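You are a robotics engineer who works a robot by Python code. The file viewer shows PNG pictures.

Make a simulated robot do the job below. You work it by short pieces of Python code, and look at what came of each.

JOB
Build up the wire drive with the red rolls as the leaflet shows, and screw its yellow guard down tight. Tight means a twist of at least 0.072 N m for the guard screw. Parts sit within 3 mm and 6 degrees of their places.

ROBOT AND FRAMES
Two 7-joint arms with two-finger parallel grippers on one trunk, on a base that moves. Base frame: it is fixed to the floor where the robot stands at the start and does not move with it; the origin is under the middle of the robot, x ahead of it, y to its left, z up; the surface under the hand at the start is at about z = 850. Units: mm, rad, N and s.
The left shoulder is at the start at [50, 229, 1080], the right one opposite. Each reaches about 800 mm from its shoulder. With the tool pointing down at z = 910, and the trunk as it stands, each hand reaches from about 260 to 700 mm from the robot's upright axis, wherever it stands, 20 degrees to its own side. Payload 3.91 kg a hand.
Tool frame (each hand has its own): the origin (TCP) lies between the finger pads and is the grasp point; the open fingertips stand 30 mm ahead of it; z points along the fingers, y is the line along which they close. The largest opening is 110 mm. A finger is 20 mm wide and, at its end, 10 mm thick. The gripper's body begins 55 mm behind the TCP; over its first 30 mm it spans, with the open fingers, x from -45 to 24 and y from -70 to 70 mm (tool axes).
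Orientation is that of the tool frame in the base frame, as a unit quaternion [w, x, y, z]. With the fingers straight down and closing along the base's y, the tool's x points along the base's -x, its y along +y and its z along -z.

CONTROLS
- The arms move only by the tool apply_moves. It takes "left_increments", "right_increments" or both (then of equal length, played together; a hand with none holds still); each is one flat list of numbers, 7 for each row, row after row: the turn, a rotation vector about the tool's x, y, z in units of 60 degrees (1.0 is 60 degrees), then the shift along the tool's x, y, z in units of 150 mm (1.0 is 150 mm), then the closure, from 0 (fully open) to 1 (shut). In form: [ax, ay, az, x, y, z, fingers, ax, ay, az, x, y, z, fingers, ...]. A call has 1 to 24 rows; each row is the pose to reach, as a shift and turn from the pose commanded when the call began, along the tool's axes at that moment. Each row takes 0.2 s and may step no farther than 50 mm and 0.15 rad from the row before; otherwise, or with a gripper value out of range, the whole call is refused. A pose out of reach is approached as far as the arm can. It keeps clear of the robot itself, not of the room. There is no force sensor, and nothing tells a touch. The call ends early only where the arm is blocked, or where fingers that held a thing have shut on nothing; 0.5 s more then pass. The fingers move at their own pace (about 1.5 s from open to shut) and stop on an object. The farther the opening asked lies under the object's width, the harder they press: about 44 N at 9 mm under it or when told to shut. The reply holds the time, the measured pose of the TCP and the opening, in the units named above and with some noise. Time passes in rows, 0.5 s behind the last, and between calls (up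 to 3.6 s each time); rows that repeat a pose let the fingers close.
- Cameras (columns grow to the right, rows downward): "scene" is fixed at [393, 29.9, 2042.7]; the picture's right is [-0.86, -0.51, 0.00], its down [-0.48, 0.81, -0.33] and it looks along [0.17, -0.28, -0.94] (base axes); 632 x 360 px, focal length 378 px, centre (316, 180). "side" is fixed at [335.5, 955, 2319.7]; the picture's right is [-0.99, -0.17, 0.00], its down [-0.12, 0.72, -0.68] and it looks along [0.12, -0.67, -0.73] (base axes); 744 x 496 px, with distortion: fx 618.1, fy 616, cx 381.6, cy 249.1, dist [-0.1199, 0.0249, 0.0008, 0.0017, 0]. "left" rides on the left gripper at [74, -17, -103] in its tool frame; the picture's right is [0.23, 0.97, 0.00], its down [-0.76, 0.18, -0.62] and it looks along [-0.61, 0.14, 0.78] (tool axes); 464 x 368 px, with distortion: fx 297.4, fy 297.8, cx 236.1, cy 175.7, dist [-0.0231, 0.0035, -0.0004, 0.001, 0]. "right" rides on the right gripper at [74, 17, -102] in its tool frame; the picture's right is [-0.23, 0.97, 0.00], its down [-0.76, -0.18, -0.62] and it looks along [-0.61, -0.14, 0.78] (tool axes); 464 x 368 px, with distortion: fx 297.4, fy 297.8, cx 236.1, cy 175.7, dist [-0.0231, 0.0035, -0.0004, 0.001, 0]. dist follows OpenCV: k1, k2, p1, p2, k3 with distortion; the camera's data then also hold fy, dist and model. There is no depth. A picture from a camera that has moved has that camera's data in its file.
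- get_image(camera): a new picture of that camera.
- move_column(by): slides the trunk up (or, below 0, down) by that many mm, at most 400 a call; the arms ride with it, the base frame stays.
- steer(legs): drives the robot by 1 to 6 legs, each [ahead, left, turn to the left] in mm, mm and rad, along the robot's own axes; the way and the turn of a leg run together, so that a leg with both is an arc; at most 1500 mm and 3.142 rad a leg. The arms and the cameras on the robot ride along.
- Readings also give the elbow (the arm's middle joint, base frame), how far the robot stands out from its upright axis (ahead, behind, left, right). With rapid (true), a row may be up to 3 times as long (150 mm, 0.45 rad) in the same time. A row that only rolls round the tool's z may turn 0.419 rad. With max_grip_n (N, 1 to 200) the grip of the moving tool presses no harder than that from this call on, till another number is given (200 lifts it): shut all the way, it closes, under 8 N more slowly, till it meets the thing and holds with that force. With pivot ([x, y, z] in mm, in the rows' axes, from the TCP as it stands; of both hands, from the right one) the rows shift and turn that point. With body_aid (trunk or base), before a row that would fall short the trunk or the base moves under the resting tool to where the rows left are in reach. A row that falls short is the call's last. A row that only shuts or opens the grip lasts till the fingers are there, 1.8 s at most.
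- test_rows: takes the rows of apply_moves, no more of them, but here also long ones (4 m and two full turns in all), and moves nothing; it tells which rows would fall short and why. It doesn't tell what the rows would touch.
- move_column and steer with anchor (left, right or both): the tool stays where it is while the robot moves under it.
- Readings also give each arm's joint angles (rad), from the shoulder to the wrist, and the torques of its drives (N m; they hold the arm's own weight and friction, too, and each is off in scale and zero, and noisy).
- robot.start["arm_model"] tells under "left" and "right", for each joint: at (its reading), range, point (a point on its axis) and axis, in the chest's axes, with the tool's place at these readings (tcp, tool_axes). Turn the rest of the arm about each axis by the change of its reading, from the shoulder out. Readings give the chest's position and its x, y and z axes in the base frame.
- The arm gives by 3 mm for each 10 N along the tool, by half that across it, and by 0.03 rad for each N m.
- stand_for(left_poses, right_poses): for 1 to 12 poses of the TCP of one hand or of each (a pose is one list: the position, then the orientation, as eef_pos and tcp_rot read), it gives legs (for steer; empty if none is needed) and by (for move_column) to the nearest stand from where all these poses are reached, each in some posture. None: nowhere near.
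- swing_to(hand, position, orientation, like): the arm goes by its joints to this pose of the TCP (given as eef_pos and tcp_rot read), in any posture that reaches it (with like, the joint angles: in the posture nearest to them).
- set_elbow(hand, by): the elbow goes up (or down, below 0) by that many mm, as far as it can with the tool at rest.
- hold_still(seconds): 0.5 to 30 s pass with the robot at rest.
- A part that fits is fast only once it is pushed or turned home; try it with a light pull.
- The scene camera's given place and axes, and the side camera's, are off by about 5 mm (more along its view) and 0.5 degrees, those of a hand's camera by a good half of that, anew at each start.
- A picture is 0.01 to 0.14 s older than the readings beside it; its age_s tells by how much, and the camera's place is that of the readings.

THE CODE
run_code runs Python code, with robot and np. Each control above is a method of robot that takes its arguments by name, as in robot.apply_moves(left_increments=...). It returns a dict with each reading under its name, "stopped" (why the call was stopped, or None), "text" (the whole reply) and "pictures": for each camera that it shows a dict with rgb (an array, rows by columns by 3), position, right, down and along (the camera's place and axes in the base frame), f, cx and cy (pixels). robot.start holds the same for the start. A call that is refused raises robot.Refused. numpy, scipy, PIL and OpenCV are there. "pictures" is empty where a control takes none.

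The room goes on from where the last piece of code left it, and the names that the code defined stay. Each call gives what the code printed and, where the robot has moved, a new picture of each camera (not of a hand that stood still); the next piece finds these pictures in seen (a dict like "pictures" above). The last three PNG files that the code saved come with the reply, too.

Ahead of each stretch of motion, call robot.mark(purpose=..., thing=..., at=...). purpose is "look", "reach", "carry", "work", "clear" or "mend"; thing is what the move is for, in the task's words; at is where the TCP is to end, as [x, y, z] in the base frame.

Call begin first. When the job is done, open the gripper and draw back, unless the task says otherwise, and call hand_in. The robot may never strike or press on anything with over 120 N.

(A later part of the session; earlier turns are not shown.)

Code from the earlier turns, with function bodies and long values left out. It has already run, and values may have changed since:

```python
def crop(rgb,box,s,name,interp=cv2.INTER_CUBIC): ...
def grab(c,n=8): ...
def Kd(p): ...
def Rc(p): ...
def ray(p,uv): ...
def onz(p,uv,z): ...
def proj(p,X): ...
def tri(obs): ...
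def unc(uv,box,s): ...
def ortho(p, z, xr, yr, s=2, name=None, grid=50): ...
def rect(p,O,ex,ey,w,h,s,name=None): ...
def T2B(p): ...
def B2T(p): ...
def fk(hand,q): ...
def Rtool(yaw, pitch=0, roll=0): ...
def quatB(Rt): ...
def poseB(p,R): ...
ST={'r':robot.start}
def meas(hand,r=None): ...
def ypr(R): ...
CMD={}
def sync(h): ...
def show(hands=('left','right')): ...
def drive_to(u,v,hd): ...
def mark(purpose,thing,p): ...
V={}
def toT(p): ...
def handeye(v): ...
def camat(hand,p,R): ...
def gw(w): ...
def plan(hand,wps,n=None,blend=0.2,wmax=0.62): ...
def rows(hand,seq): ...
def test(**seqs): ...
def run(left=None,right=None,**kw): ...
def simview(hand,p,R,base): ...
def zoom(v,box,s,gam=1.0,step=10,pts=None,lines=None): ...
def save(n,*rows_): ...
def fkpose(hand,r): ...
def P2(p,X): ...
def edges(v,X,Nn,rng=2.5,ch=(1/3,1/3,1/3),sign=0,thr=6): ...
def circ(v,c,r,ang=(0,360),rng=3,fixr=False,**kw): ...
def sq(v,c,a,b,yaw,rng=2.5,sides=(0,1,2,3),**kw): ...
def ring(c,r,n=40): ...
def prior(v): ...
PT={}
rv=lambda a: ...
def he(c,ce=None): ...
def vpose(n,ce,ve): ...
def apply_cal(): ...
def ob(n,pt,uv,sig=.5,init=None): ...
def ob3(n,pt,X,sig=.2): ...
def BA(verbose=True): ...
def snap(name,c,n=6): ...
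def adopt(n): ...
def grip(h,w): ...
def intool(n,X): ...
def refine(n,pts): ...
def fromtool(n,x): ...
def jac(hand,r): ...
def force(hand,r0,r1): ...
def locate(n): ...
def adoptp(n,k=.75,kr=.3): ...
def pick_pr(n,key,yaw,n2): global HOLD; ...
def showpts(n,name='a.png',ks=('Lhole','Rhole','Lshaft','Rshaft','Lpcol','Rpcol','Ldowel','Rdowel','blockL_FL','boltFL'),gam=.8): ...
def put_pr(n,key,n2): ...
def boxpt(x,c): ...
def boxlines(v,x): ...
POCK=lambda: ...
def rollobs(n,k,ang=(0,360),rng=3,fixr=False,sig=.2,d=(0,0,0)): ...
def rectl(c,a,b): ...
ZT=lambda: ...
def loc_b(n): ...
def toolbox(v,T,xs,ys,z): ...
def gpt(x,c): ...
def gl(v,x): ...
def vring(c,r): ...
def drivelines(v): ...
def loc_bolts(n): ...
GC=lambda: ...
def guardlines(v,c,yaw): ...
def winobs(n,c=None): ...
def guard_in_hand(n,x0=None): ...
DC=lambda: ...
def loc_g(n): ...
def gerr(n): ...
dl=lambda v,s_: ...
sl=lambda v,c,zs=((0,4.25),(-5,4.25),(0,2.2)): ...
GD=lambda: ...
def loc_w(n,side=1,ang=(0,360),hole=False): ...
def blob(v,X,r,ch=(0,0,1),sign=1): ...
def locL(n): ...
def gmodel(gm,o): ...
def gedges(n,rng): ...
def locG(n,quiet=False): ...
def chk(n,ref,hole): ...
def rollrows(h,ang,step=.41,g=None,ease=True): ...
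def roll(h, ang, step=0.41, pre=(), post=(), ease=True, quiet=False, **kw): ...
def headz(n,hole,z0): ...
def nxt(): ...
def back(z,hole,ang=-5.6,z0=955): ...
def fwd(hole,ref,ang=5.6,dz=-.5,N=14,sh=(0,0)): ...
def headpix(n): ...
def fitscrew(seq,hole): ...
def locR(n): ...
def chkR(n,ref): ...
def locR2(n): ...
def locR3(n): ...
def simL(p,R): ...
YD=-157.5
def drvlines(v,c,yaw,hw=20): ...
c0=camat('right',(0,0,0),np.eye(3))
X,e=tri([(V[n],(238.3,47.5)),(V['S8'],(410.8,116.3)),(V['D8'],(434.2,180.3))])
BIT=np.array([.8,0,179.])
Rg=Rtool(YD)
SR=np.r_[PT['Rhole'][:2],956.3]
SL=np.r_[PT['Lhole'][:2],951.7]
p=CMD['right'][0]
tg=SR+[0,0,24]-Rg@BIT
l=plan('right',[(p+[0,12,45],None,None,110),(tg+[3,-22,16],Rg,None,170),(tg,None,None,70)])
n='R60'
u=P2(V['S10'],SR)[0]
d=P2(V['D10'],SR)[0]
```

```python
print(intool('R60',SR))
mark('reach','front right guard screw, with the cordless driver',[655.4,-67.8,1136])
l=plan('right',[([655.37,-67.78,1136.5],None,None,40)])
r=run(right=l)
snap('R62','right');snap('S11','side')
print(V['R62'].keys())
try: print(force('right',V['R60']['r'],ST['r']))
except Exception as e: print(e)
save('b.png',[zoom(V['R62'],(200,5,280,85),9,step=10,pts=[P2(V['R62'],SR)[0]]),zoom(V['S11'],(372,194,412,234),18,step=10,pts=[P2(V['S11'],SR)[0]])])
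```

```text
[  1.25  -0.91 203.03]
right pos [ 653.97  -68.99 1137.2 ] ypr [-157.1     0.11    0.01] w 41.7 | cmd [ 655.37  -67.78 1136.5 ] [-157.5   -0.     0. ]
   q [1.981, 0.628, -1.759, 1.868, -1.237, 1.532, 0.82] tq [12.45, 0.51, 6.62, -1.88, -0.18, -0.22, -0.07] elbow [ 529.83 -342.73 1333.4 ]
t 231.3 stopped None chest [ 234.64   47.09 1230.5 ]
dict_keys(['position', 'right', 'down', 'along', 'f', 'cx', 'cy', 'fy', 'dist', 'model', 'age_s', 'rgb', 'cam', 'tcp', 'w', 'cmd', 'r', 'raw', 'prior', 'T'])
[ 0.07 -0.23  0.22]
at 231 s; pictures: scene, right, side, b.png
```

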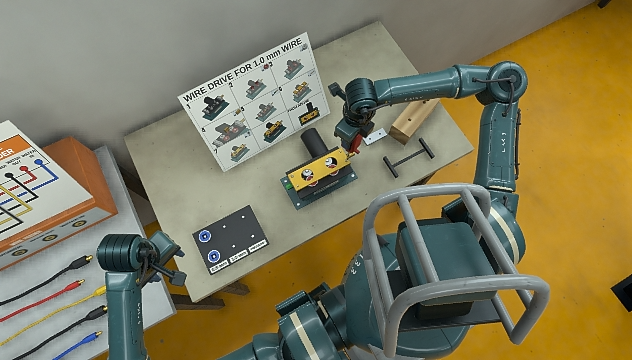

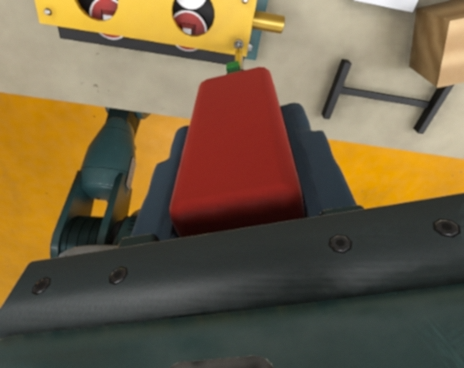

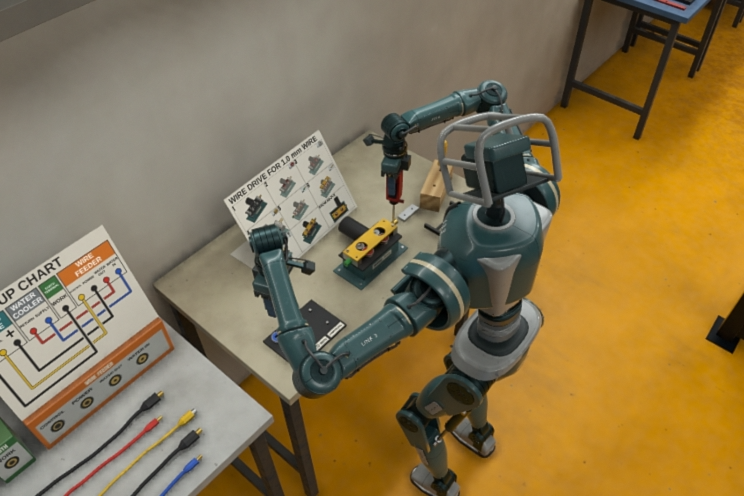

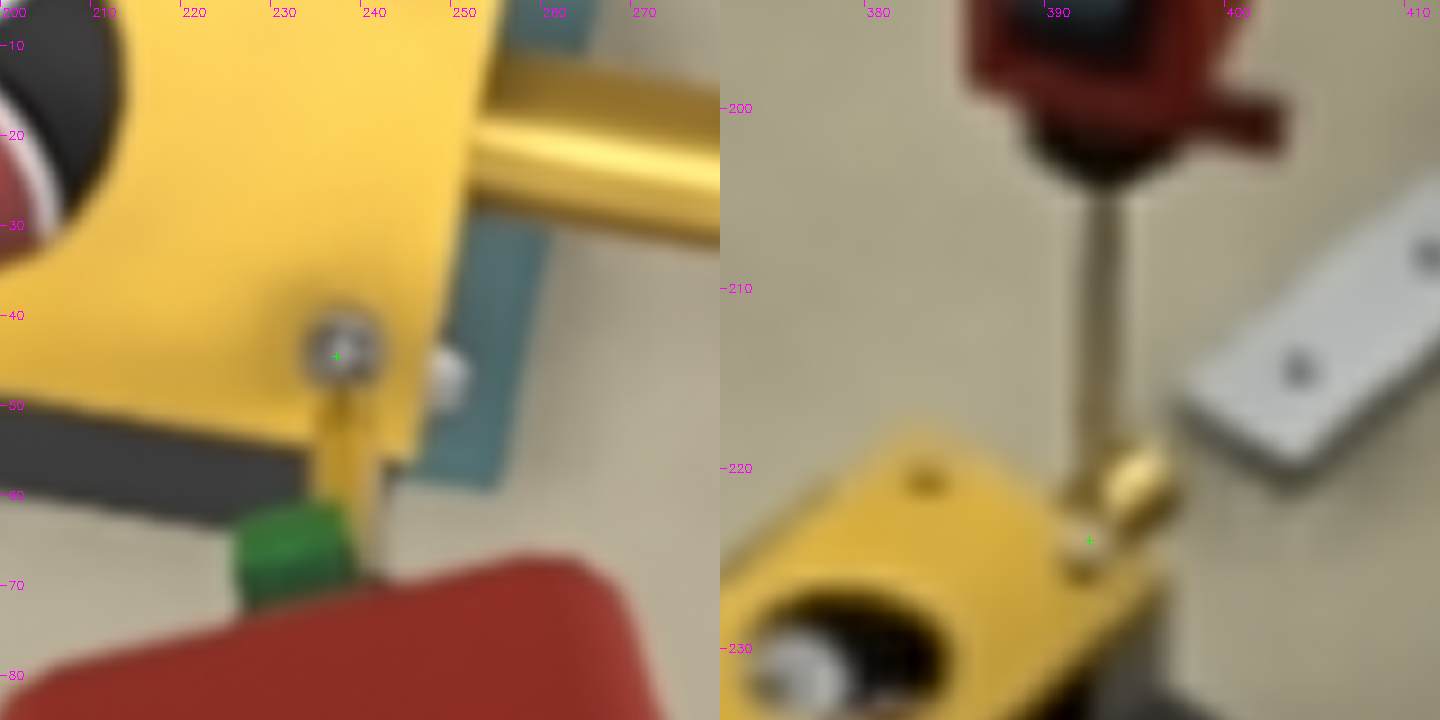

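```python
snap('S12','side',16);snap('D12','scene',16);snap('L30','left');snap('R63','right',12)
print('BIT px',P2(V['R63'],fromtool('R63',BIT)),'screw in tool',intool('R63',SR),V['R63']['T'][0])
for z in (120,140,150,160,170,179): print(z,P2(V['R63'],fromtool('R63',[0,0,z])),P2(V['R63'],fromtool('R63',[3,0,z])))
d=P2(V['D12'],SR)[0]
save('a.png',[zoom(V['R59'],(220,25,260,75),14,step=5),zoom(V['R61'],(220,25,260,75),14,step=5),zoom(V['R63'],(220,25,260,75),14,step=5)])
ax=lambda n:[P2(V[n],fromtool('R63',[0,0,z]))[0] for z in (90,179)]
save('b.png',[zoom(V['S12'],(382,200,402,230),26,step=5,pts=[P2(V['S12'],SR)[0]]+ax('S12')),zoom(V['D12'],(336,145,360,170),30,step=5,pts=[d]+ax('D12'))])
save('c.png',[zoom(V['L30'],(0,0,464,368),2,step=50)])
```

```text
BIT px [[238.36  47.02]] screw in tool [  2.72  -0.51 180.43] [ 654.12  -68.87 1136.74]
120 [[239.04  70.49]] [[238.14  66.58]]
140 [[238.86  61.85]] [[238.01  58.14]]
150 [[238.77  57.95]] [[237.96  54.33]]
160 [[238.69  54.29]] [[237.9   50.76]]
170 [[238.62  50.84]] [[237.85  47.4 ]]
179 [[238.56  47.92]] [[237.81  44.54]]
at 231 s; pictures: a.png, b.png, c.png
```

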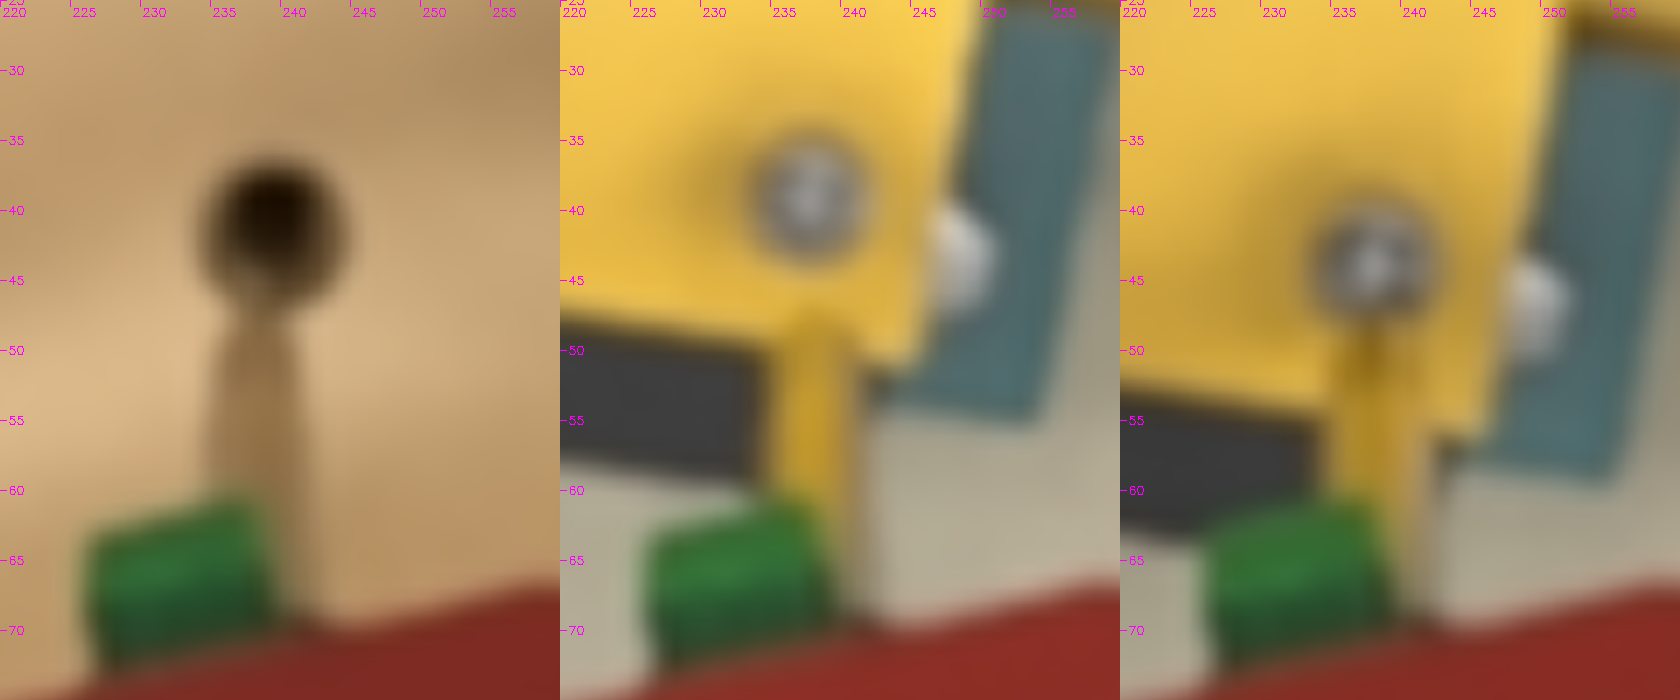

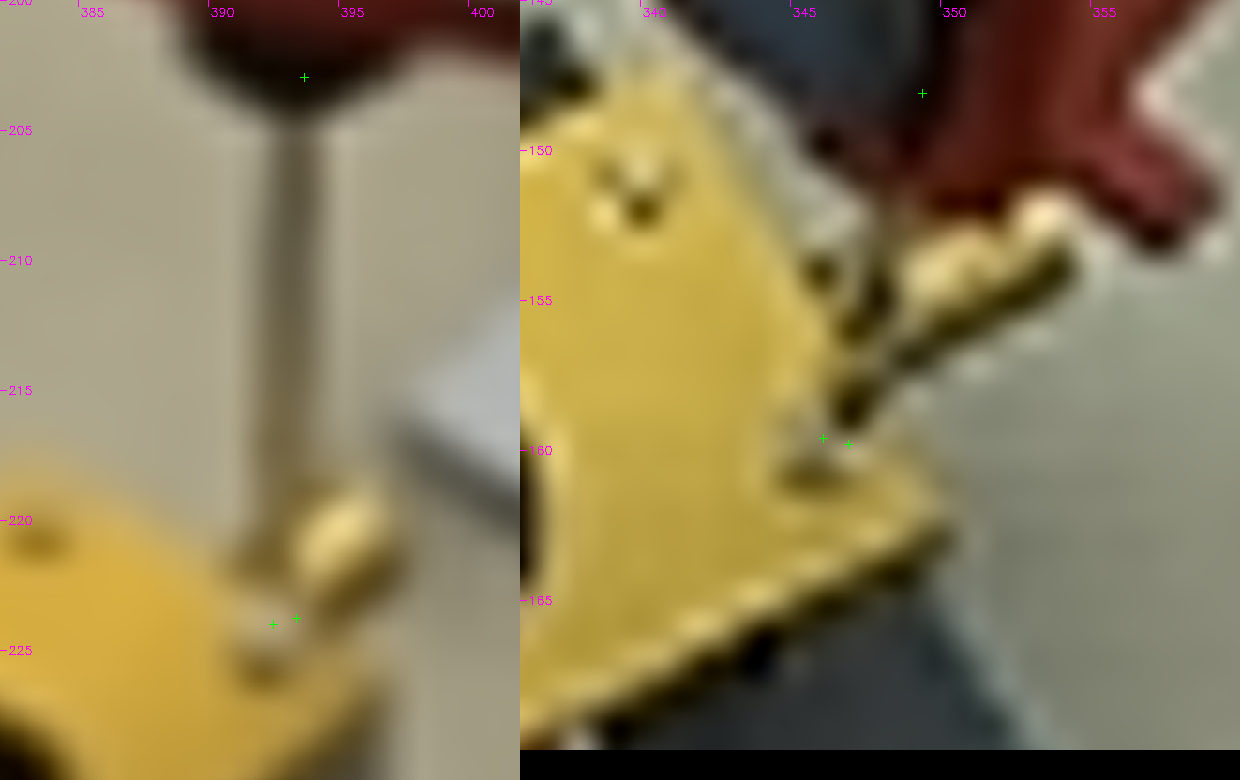

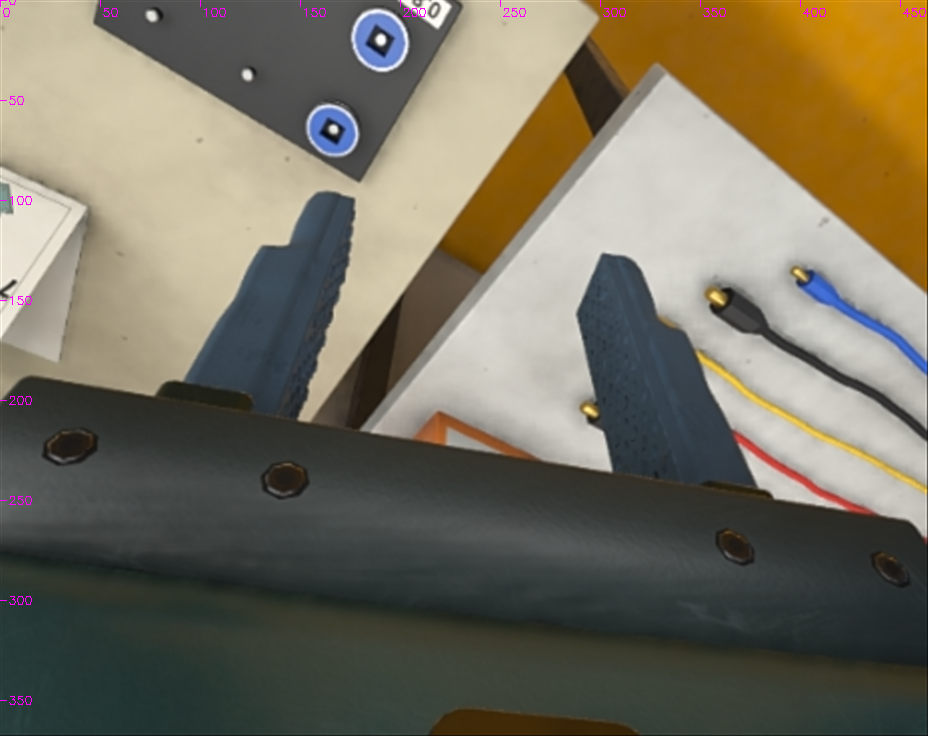

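```python
p=CMD['right'][0]+CMD['right'][1]@np.array([2.1,0,1.5])
mark('reach','front right guard screw, with the cordless driver',p)
l=plan('right',[(p+[0,0,1.2],None,None,20),(p,None,None,20)])
r=run(right=l)
snap('R64','right',10);snap('S13','side',12)
print(force('right',V['R62']['r'],ST['r']),intool('R64',SR))
save('b.png',[zoom(V['R64'],(220,25,260,65),18,step=5,pts=[P2(V['R64'],SR)[0]]),zoom(V['S13'],(382,200,402,230),24,step=5,pts=[P2(V['S13'],SR)[0]])])
```

```text
right pos [ 655.83  -67.42 1135.7 ] ypr [-157.1     0.11    0.01] w 41.7 | cmd [ 657.31  -66.98 1135.  ] [-157.5   -0.     0. ]
   q [1.977, 0.621, -1.761, 1.855, -1.241, 1.531, 0.813] tq [12.13, 0.55, 6.79, -2.26, -0.11, -0.15, -0.12] elbow [ 534.66 -341.26 1331.7 ]
t 232.2 stopped None chest [ 234.64   47.09 1230.5 ]
[-0.17 -0.17 -0.04] [ -0.26  -0.26 179.53]
at 232 s; pictures: scene, side, b.png
```

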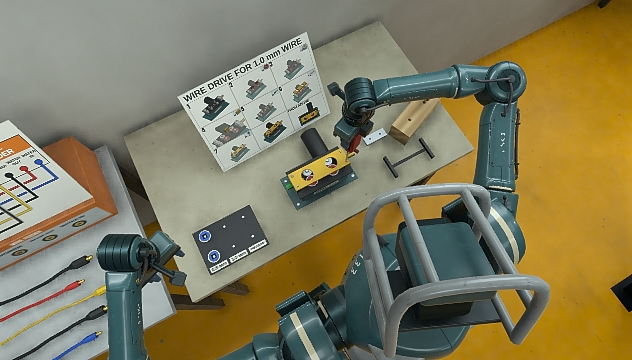

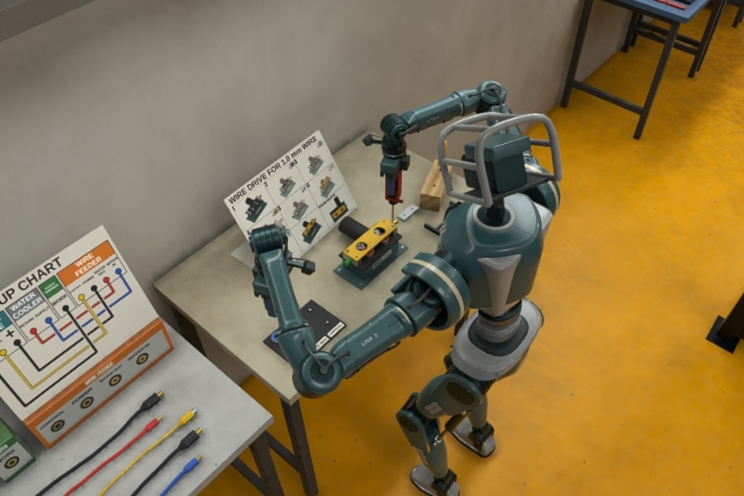

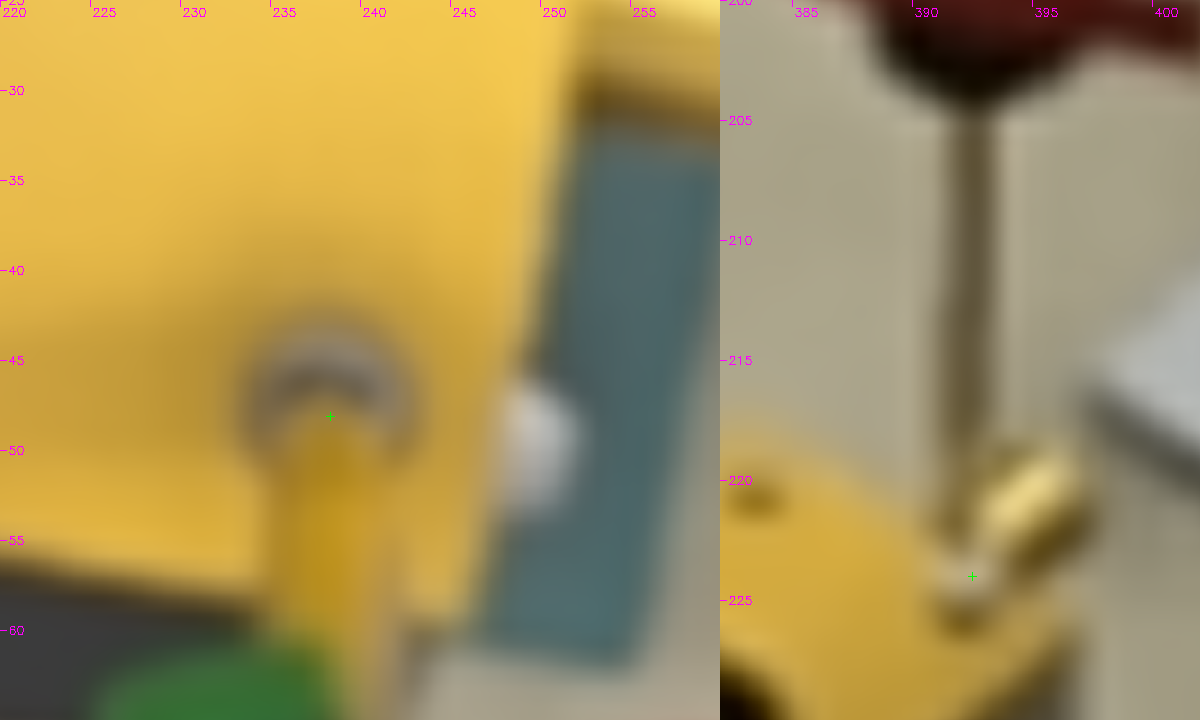

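```python
p=CMD['right'][0]+np.array([0,0,-5.])
mark('reach','front right guard screw, with the cordless driver',p)
l=plan('right',[(p,None,None,20)])
r=run(right=l)
snap('R65','right',10);snap('S14','side',12)
print(force('right',V['R62']['r'],ST['r']),intool('R65',SR))
save('b.png',[zoom(V['R65'],(220,25,260,65),18,step=5,pts=[P2(V['R65'],SR)[0]]),zoom(V['S14'],(382,200,402,230),24,step=5,pts=[P2(V['S14'],SR)[0]])])
```

```text
right pos [ 655.74  -68.63 1131.9 ] ypr [-157.1     0.23    0.02] w 41.7 | cmd [ 657.31  -66.98 1130.  ] [-157.5   -0.     0. ]
   q [1.969, 0.623, -1.765, 1.859, -1.246, 1.525, 0.815] tq [11.67, -0.07, 6.44, -2.17, -0.22, -0.19, -0.11] elbow [ 532.94 -341.7  1327.5 ]
t 233.2 stopped None chest [ 234.37   47.16 1230.5 ]
[ 0.27  0.27 -1.57] [  1.02  -0.77 174.42]
at 233 s; pictures: scene, right, side, b.png
```

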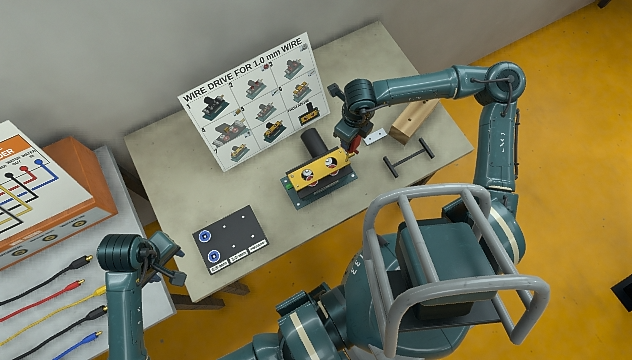

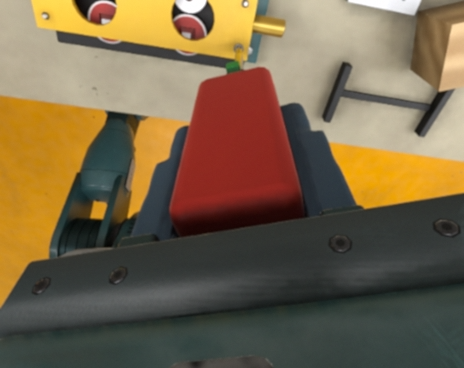

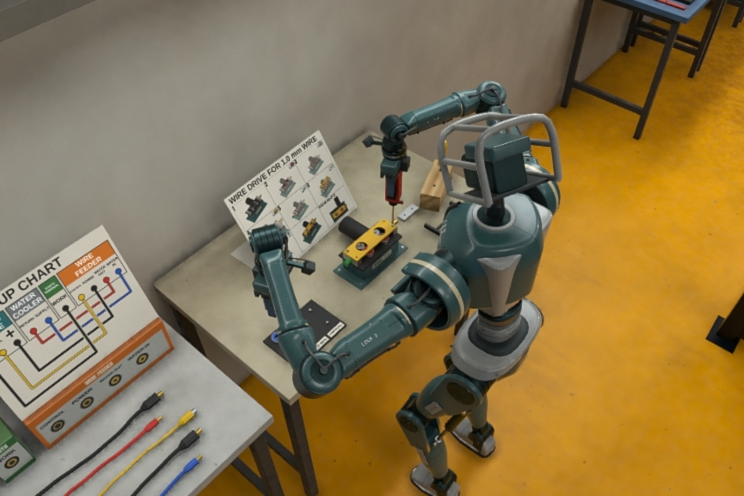

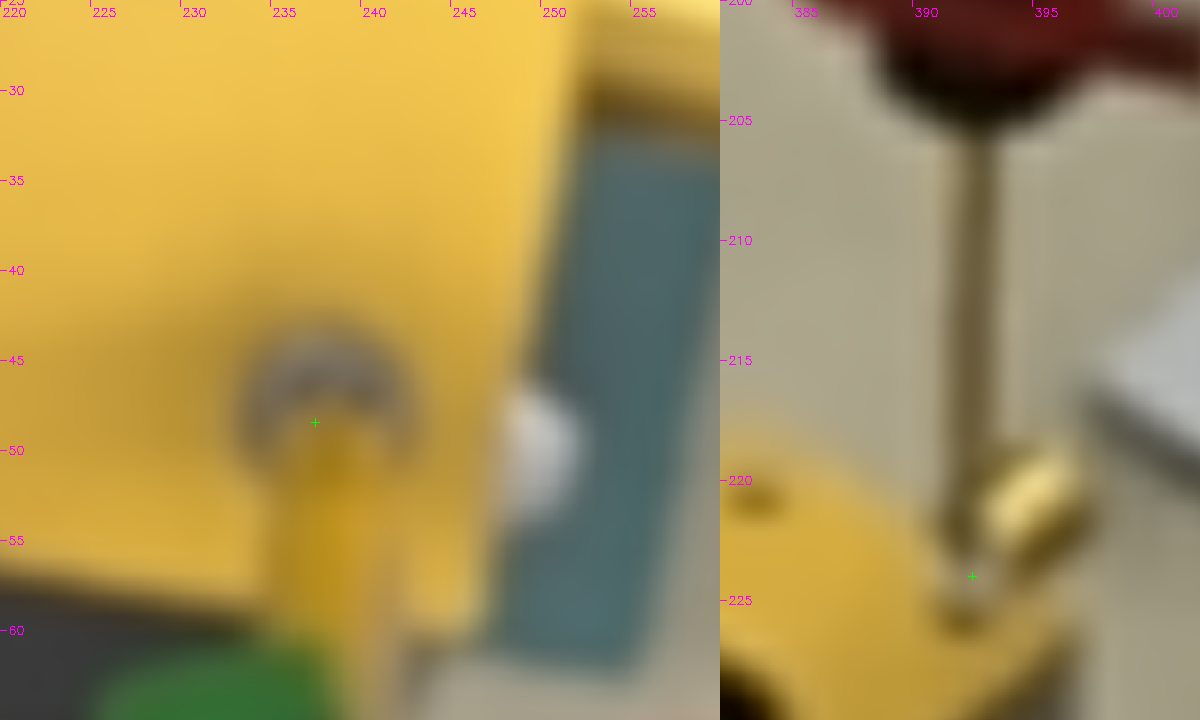

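```python
p=CMD['right'][0]+np.array([0.4,0.3,-5.])
mark('work','front right guard screw, with the cordless driver',p)
l=plan('right',[(p,None,None,20)])
r=run(right=l)
snap('R66','right',10);snap('S15','side',12)
print(force('right',V['R62']['r'],ST['r']),intool('R66',SR))
save('b.png',[zoom(V['R66'],(220,25,260,65),18,step=5,pts=[P2(V['R66'],SR)[0]]),zoom(V['S15'],(382,200,402,230),24,step=5,pts=[P2(V['S15'],SR)[0]])])
```

```text
right pos [ 655.64  -68.46 1131.4 ] ypr [-157.1     0.34    0.02] w 41.7 | cmd [ 657.71  -66.68 1125.  ] [-157.5   -0.     0. ]
   q [1.965, 0.62, -1.765, 1.857, -1.248, 1.525, 0.813] tq [7.68, -0.62, 3.35, -1.36, -0.63, -0.6, -0.05] elbow [ 537.21 -342.42 1328.1 ]
t 234.1 stopped None chest [ 233.22   46.95 1231.8 ]
[  2.71   1.55 -13.13] [  1.22   0.26 173.92]
at 238 s; pictures: scene, right, side, b.png
```

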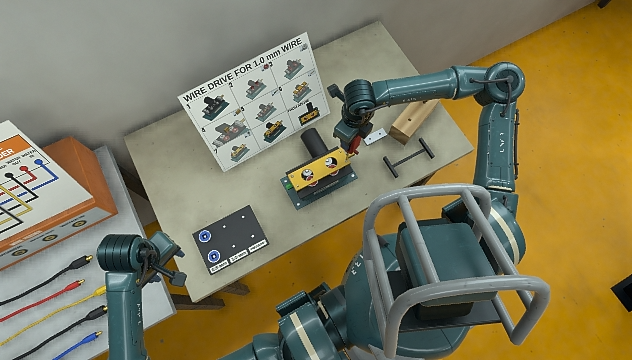

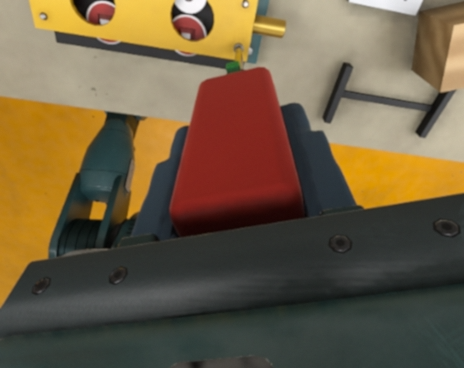

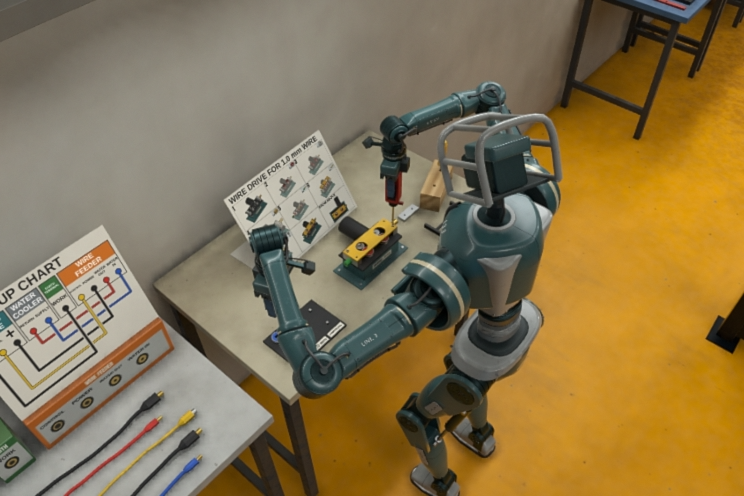

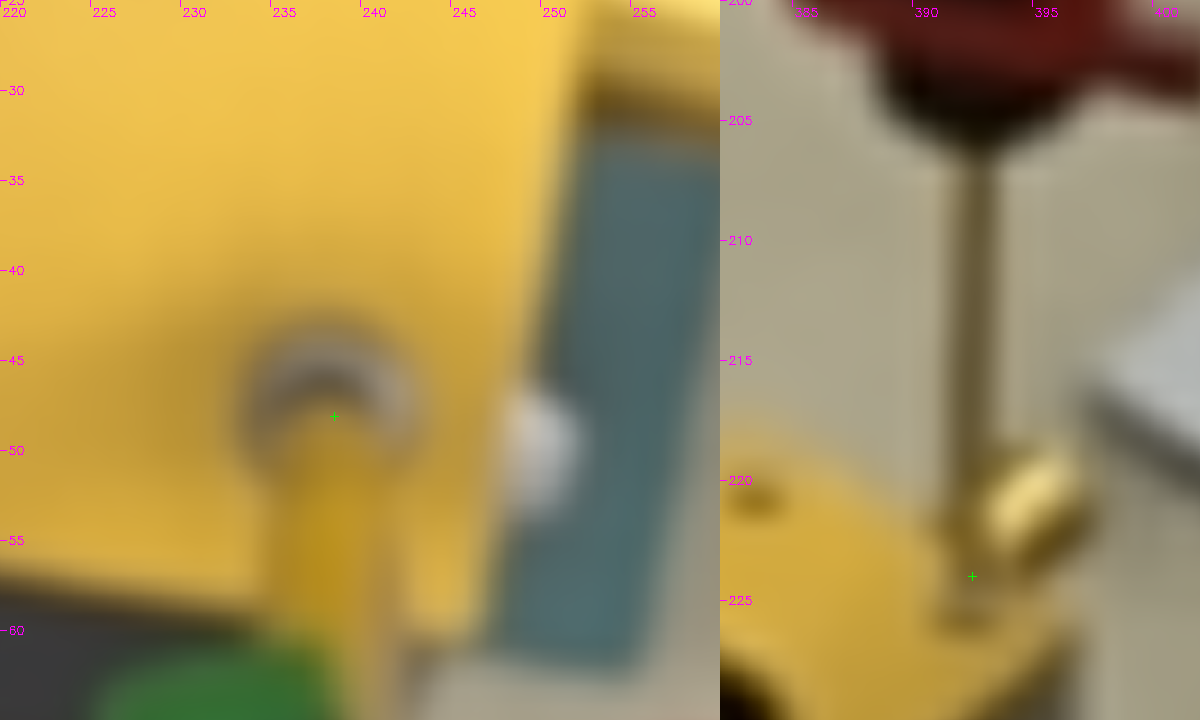

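```python
def poll(n=8,h='right',ref='R62'):
    P=[];T=[];F=[]
    for i in range(n):
        r=robot.get_image(camera=h);ST['r']=r;p,R=meas(h);P.append(p);T.append(r[h+'_joint torques']);F.append(force(h,V[ref]['r'],r))
        print(r['clock'],p,F[-1],T[-1][-1],r[h+'_joint angles'][-1])
    print('mean',np.mean(P,0),np.mean(F,0),np.round(np.mean(T,0)[-1],3))
poll()
snap('R67','right',10);snap('S16','side',12)
save('b.png',[zoom(V['R67'],(220,25,260,65),18,step=5,pts=[P2(V['R67'],SR)[0]]),zoom(V['S16'],(382,200,402,230),24,step=5,pts=[P2(V['S16'],SR)[0]])])
```

```text
Traceback (most recent call last):
  File "code97", line 7, in <module>
    poll()
    ~~~~^^
  File "code97", line 4, in poll
    r=robot.get_image(camera=h);ST['r']=r;p,R=meas(h);P.append(p);T.append(r[h+'_joint torques']);F.append(force(h,V[ref]['r'],r))
                                              ~~~~^^^
  File "code7", line 5, in meas
    r=r or ST['r'];w,x,y,z=r[hand+'_tcp_rot']
                           ~^^^^^^^^^^^^^^^^^
KeyError: 'right_tcp_rot'
at 239 s; pictures: none, as the robot has not moved
```

```python
print(ST['r'].keys(), ST['r']['text'][:600])
r=robot.hold_still(seconds=0.5);ST['r']=r;show(('right',));print(force('right',V['R62']['r'],r))
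snap('R67','right',6);snap('S16','side',6)
save('b.png',[zoom(V['R67'],(220,25,260,65),18,step=5,pts=[P2(V['R67'],SR)[0]]),zoom(V['S16'],(382,200,402,230),24,step=5,pts=[P2(V['S16'],SR)[0]])])
```

```text
dict_keys(['stopped', 'text', 'taken', 'pictures']) taken
right pos [ 656.24  -67.52 1127.  ] ypr [-157.1     0.35   -0.09] w 41.7 | cmd [ 657.71  -66.68 1125.  ] [-157.5   -0.     0. ]
   q [1.96, 0.623, -1.768, 1.861, -1.255, 1.518, 0.815] tq [10.91, 0.05, 5.43, -1.71, -0.41, -0.35, -0.04] elbow [ 536.13 -341.78 1324.3 ]
t 240.0 stopped None chest [ 233.8    46.94 1231.7 ]
[ 1.22  0.49 -4.54]
at 240 s; pictures: scene, side, b.png
```

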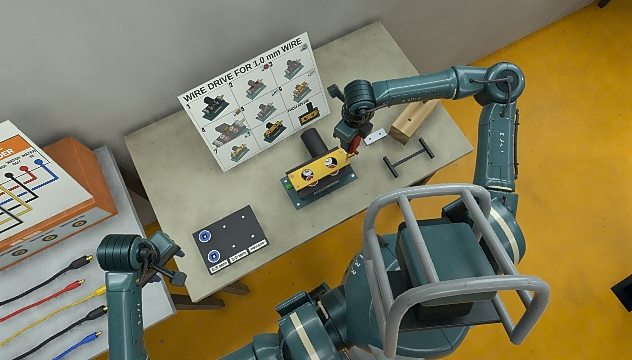

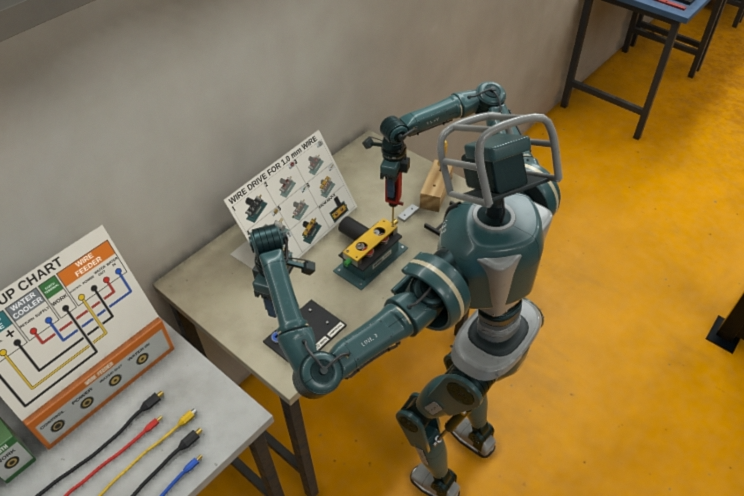

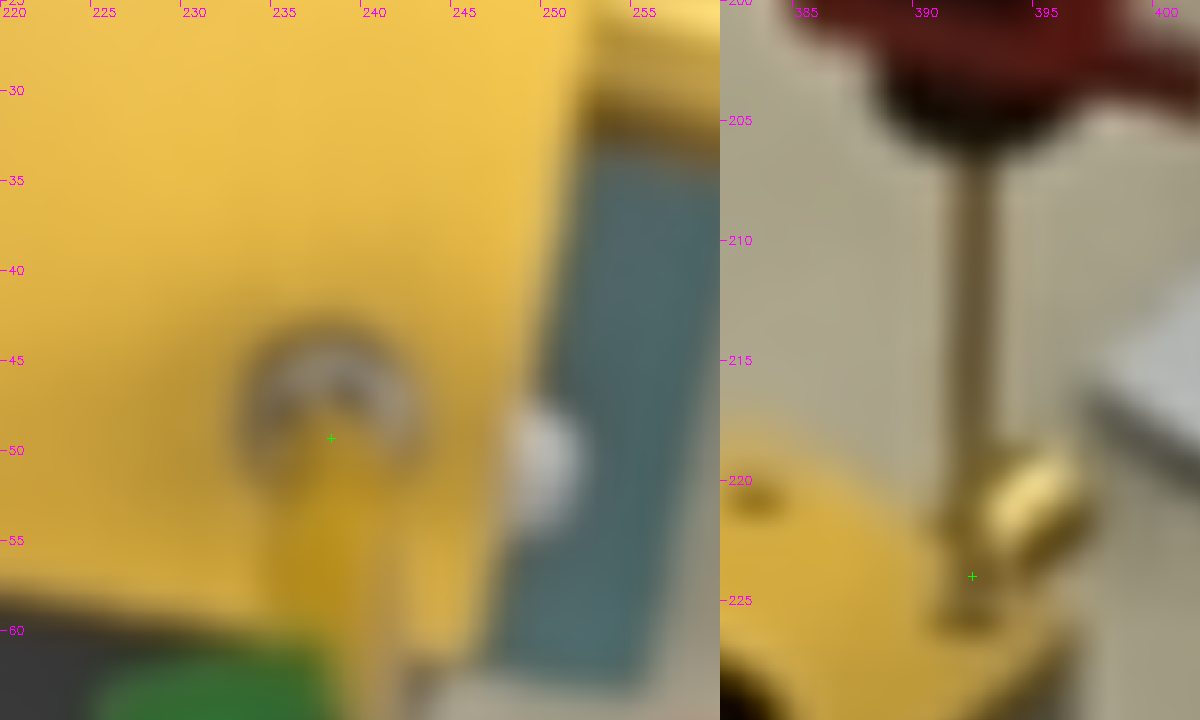

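```python
def rd(r,ref='R62'):
    ST['r']=r;p,R=meas('right');print(r['clock'],p,'F',force('right',V[ref]['r'],r),'t7',r['right_joint torques'][-1],'q7',r['right_joint angles'][-1],'yaw',ypr(R),'w',r['right_width'])
p=CMD['right'][0]+np.array([-0.2,0,-6.])
mark('work','front right guard screw, with the cordless driver',p)
l=plan('right',[(p,None,None,20)])
r=run(right=l);rd(r)
for i in range(4):
    rd(robot.hold_still(seconds=0.5))
snap('R68','right',2);snap('S17','side',2)
save('b.png',[zoom(V['R68'],(220,25,260,65),18,step=5,pts=[P2(V['R68'],SR)[0]]),zoom(V['S17'],(382,200,402,230),24,step=5,pts=[P2(V['S17'],SR)[0]])])
```

```text
right pos [ 656.4   -66.61 1126.6 ] ypr [-155.72    0.32    0.36] w 41.7 | cmd [ 657.51  -66.68 1119.  ] [-157.5   -0.     0. ]
   q [1.958, 0.616, -1.768, 1.859, -1.258, 1.522, 0.796] tq [6.97, 0.94, 2.62, -1.1, -0.3, -0.57, 0.67] elbow [ 537.77 -342.78 1326.3 ]
t 241.1 stopped None chest [ 233.11   47.12 1231.8 ]
241.1 [ 656.4   -66.61 1126.6 ] F [  1.55   0.53 -14.49] t7 0.67 q7 0.796 yaw [-155.72    0.32    0.36] w 41.7
241.7 [ 656.16  -66.99 1126.6 ] F [  2.12   1.5  -14.33] t7 0.54 q7 0.799 yaw [-156.07    0.33    0.25] w 41.7
242.2 [ 656.13  -67.13 1126.6 ] F [  2.26   1.48 -14.74] t7 0.39 q7 0.803 yaw [-156.3     0.1     0.24] w 41.7
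242.7 [ 656.13  -67.13 1126.6 ] F [  2.18   1.52 -14.76] t7 0.33 q7 0.805 yaw [-156.41    0.11    0.12] w 41.7
243.2 [ 656.18  -67.21 1126.6 ] F [  2.22   1.59 -14.57] t7 0.29 q7 0.806 yaw [-156.41    0.11    0.12] w 41.7
at 243 s; pictures: scene, side, b.png
```

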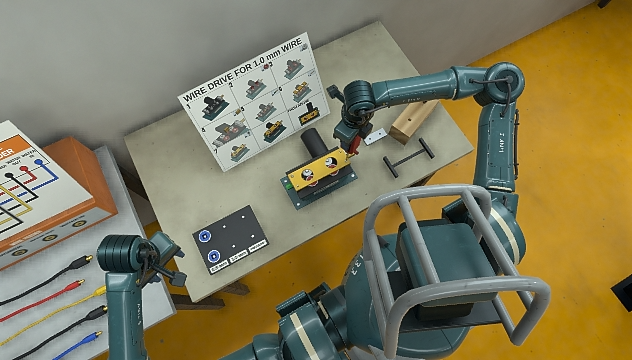

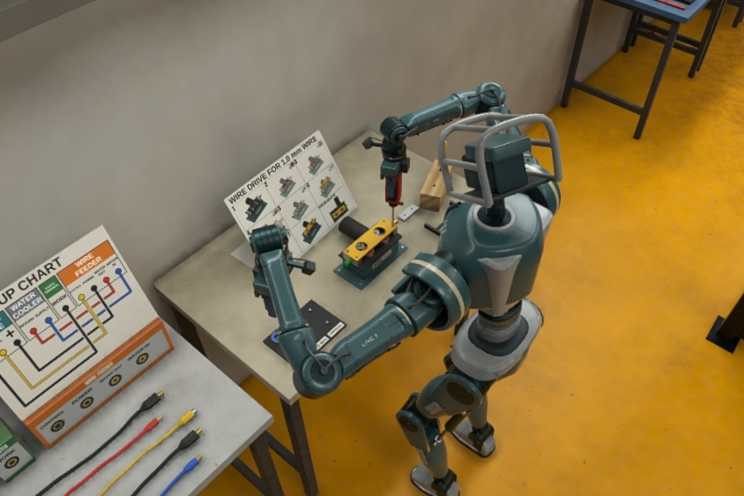

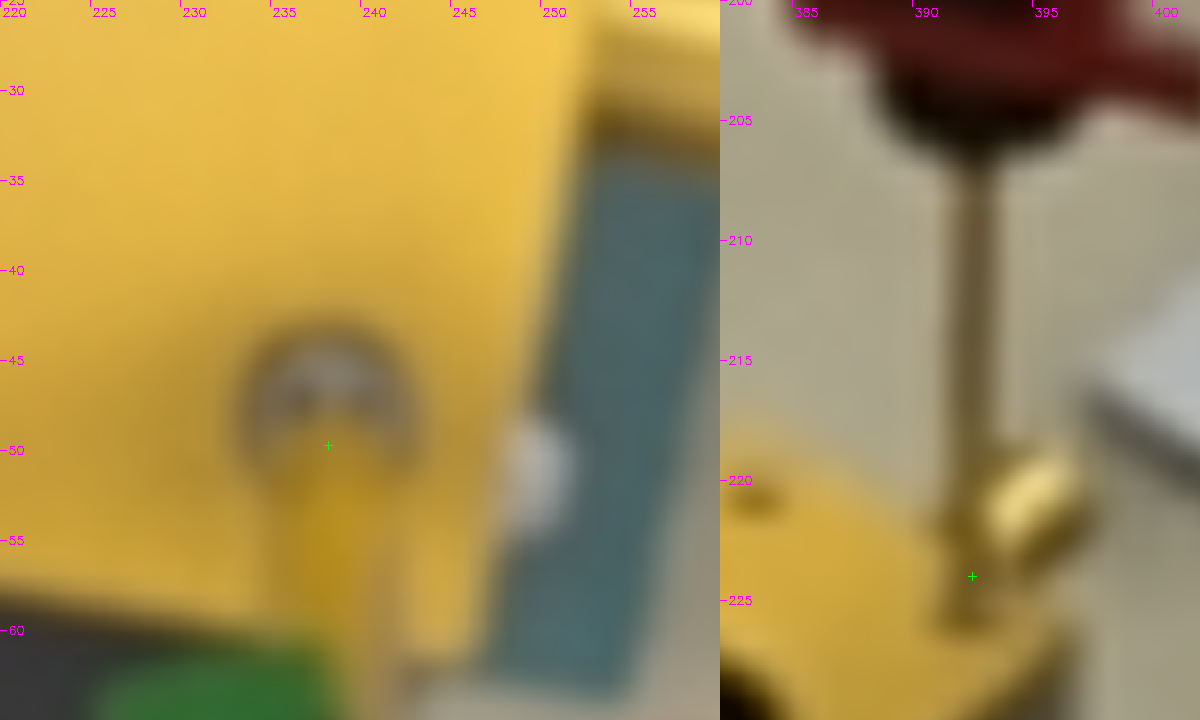

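```python
p0=CMD['right'][0].copy()
pL=np.array([692.5,103.0,1133.5])
l=plan('right',[([657.3,-66.9,1135],None,None,50),([657.3,-66.9,1150],None,None,90),([pL[0],pL[1],1152],None,None,170),([pL[0],pL[1],1143],None,None,50),(pL,None,None,35)])
print(len(l));print(test(right=l))
for x in l: print(x[0])
```

```text
12
right 12 rows: every row is in reach
None
[ 657.48  -66.71 1121.56]
[ 657.39  -66.81 1129.12]
[ 657.83  -64.41 1141.02]
[ 661.24  -47.89 1149.03]
[ 667.54  -17.49 1150.58]
[ 674.29   15.11 1150.97]
[ 681.05   47.72 1151.35]
[ 687.6    79.36 1151.43]
[ 691.61   98.7  1147.81]
[ 692.5   103.   1140.66]
[ 692.5  103.  1135.3]
[ 692.5  103.  1133.5]
at 243 s; pictures: scene, side
```

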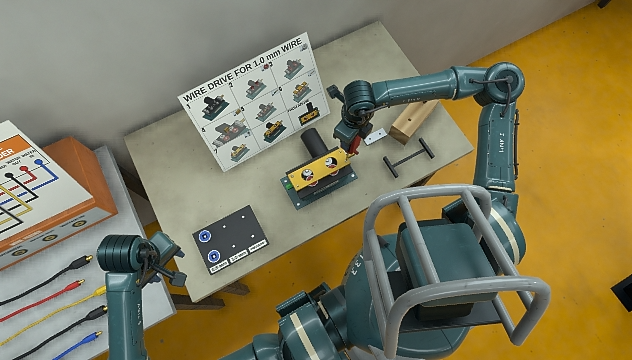

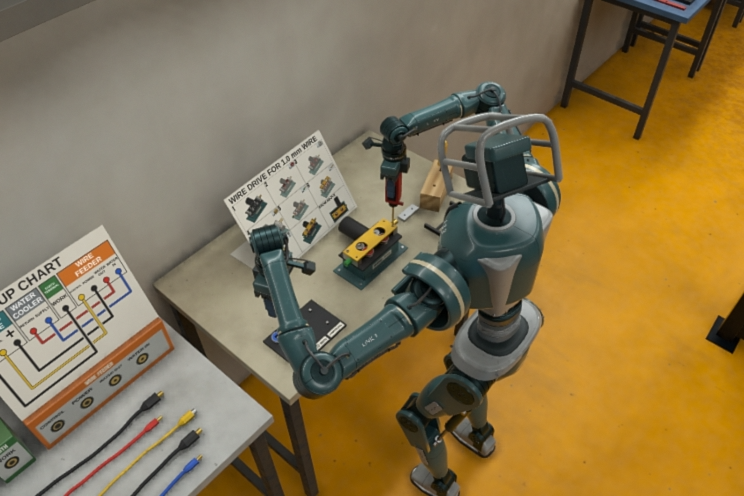

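```python
l=plan('right',[([657.3,-66.9,1138],None,None,45),([657.3,-66.9,1150],None,None,80),([pL[0],pL[1],1152],None,None,170),([pL[0],pL[1],1143],None,None,50),(pL,None,None,35)])
mark('reach','rear left guard screw, with the cordless driver',pL)
r=run(right=l)
snap('R70','right',10);snap('S18','side',12);snap('D18','scene',8)
print(intool('R70',SL))
u=P2(V['S18'],SL)[0]
save('a.png',[zoom(V['R70'],(160,0,464,160),5,step=20,pts=[P2(V['R70'],SL)[0],P2(V['R70'],[SR[0],SR[1],951.7])[0]])])
save('b.png',[zoom(V['R70'],(220,25,260,65),18,step=5,pts=[P2(V['R70'],SL)[0]]),zoom(V['S18'],(u[0]-10,u[1]-24,u[0]+10,u[1]+6),24,step=5,pts=[u])])
```

```text
right pos [ 691.37  103.47 1134.  ] ypr [-157.1     0.12   -0.11] w 41.7 | cmd [ 692.5  103.  1133.5] [-157.5   -0.     0. ]
   q [1.908, 0.066, -1.726, 1.346, -1.213, 1.524, 0.862] tq [14.21, 2.13, 6.48, -2.56, -0.18, -0.19, -0.04] elbow [ 582.47 -178.31 1331.9 ]
t 246.2 stopped None chest [ 234.93   46.8  1230.9 ]
[ -0.04   0.74 181.63]
at 246 s; pictures: scene, right, side, a.png, b.png
```

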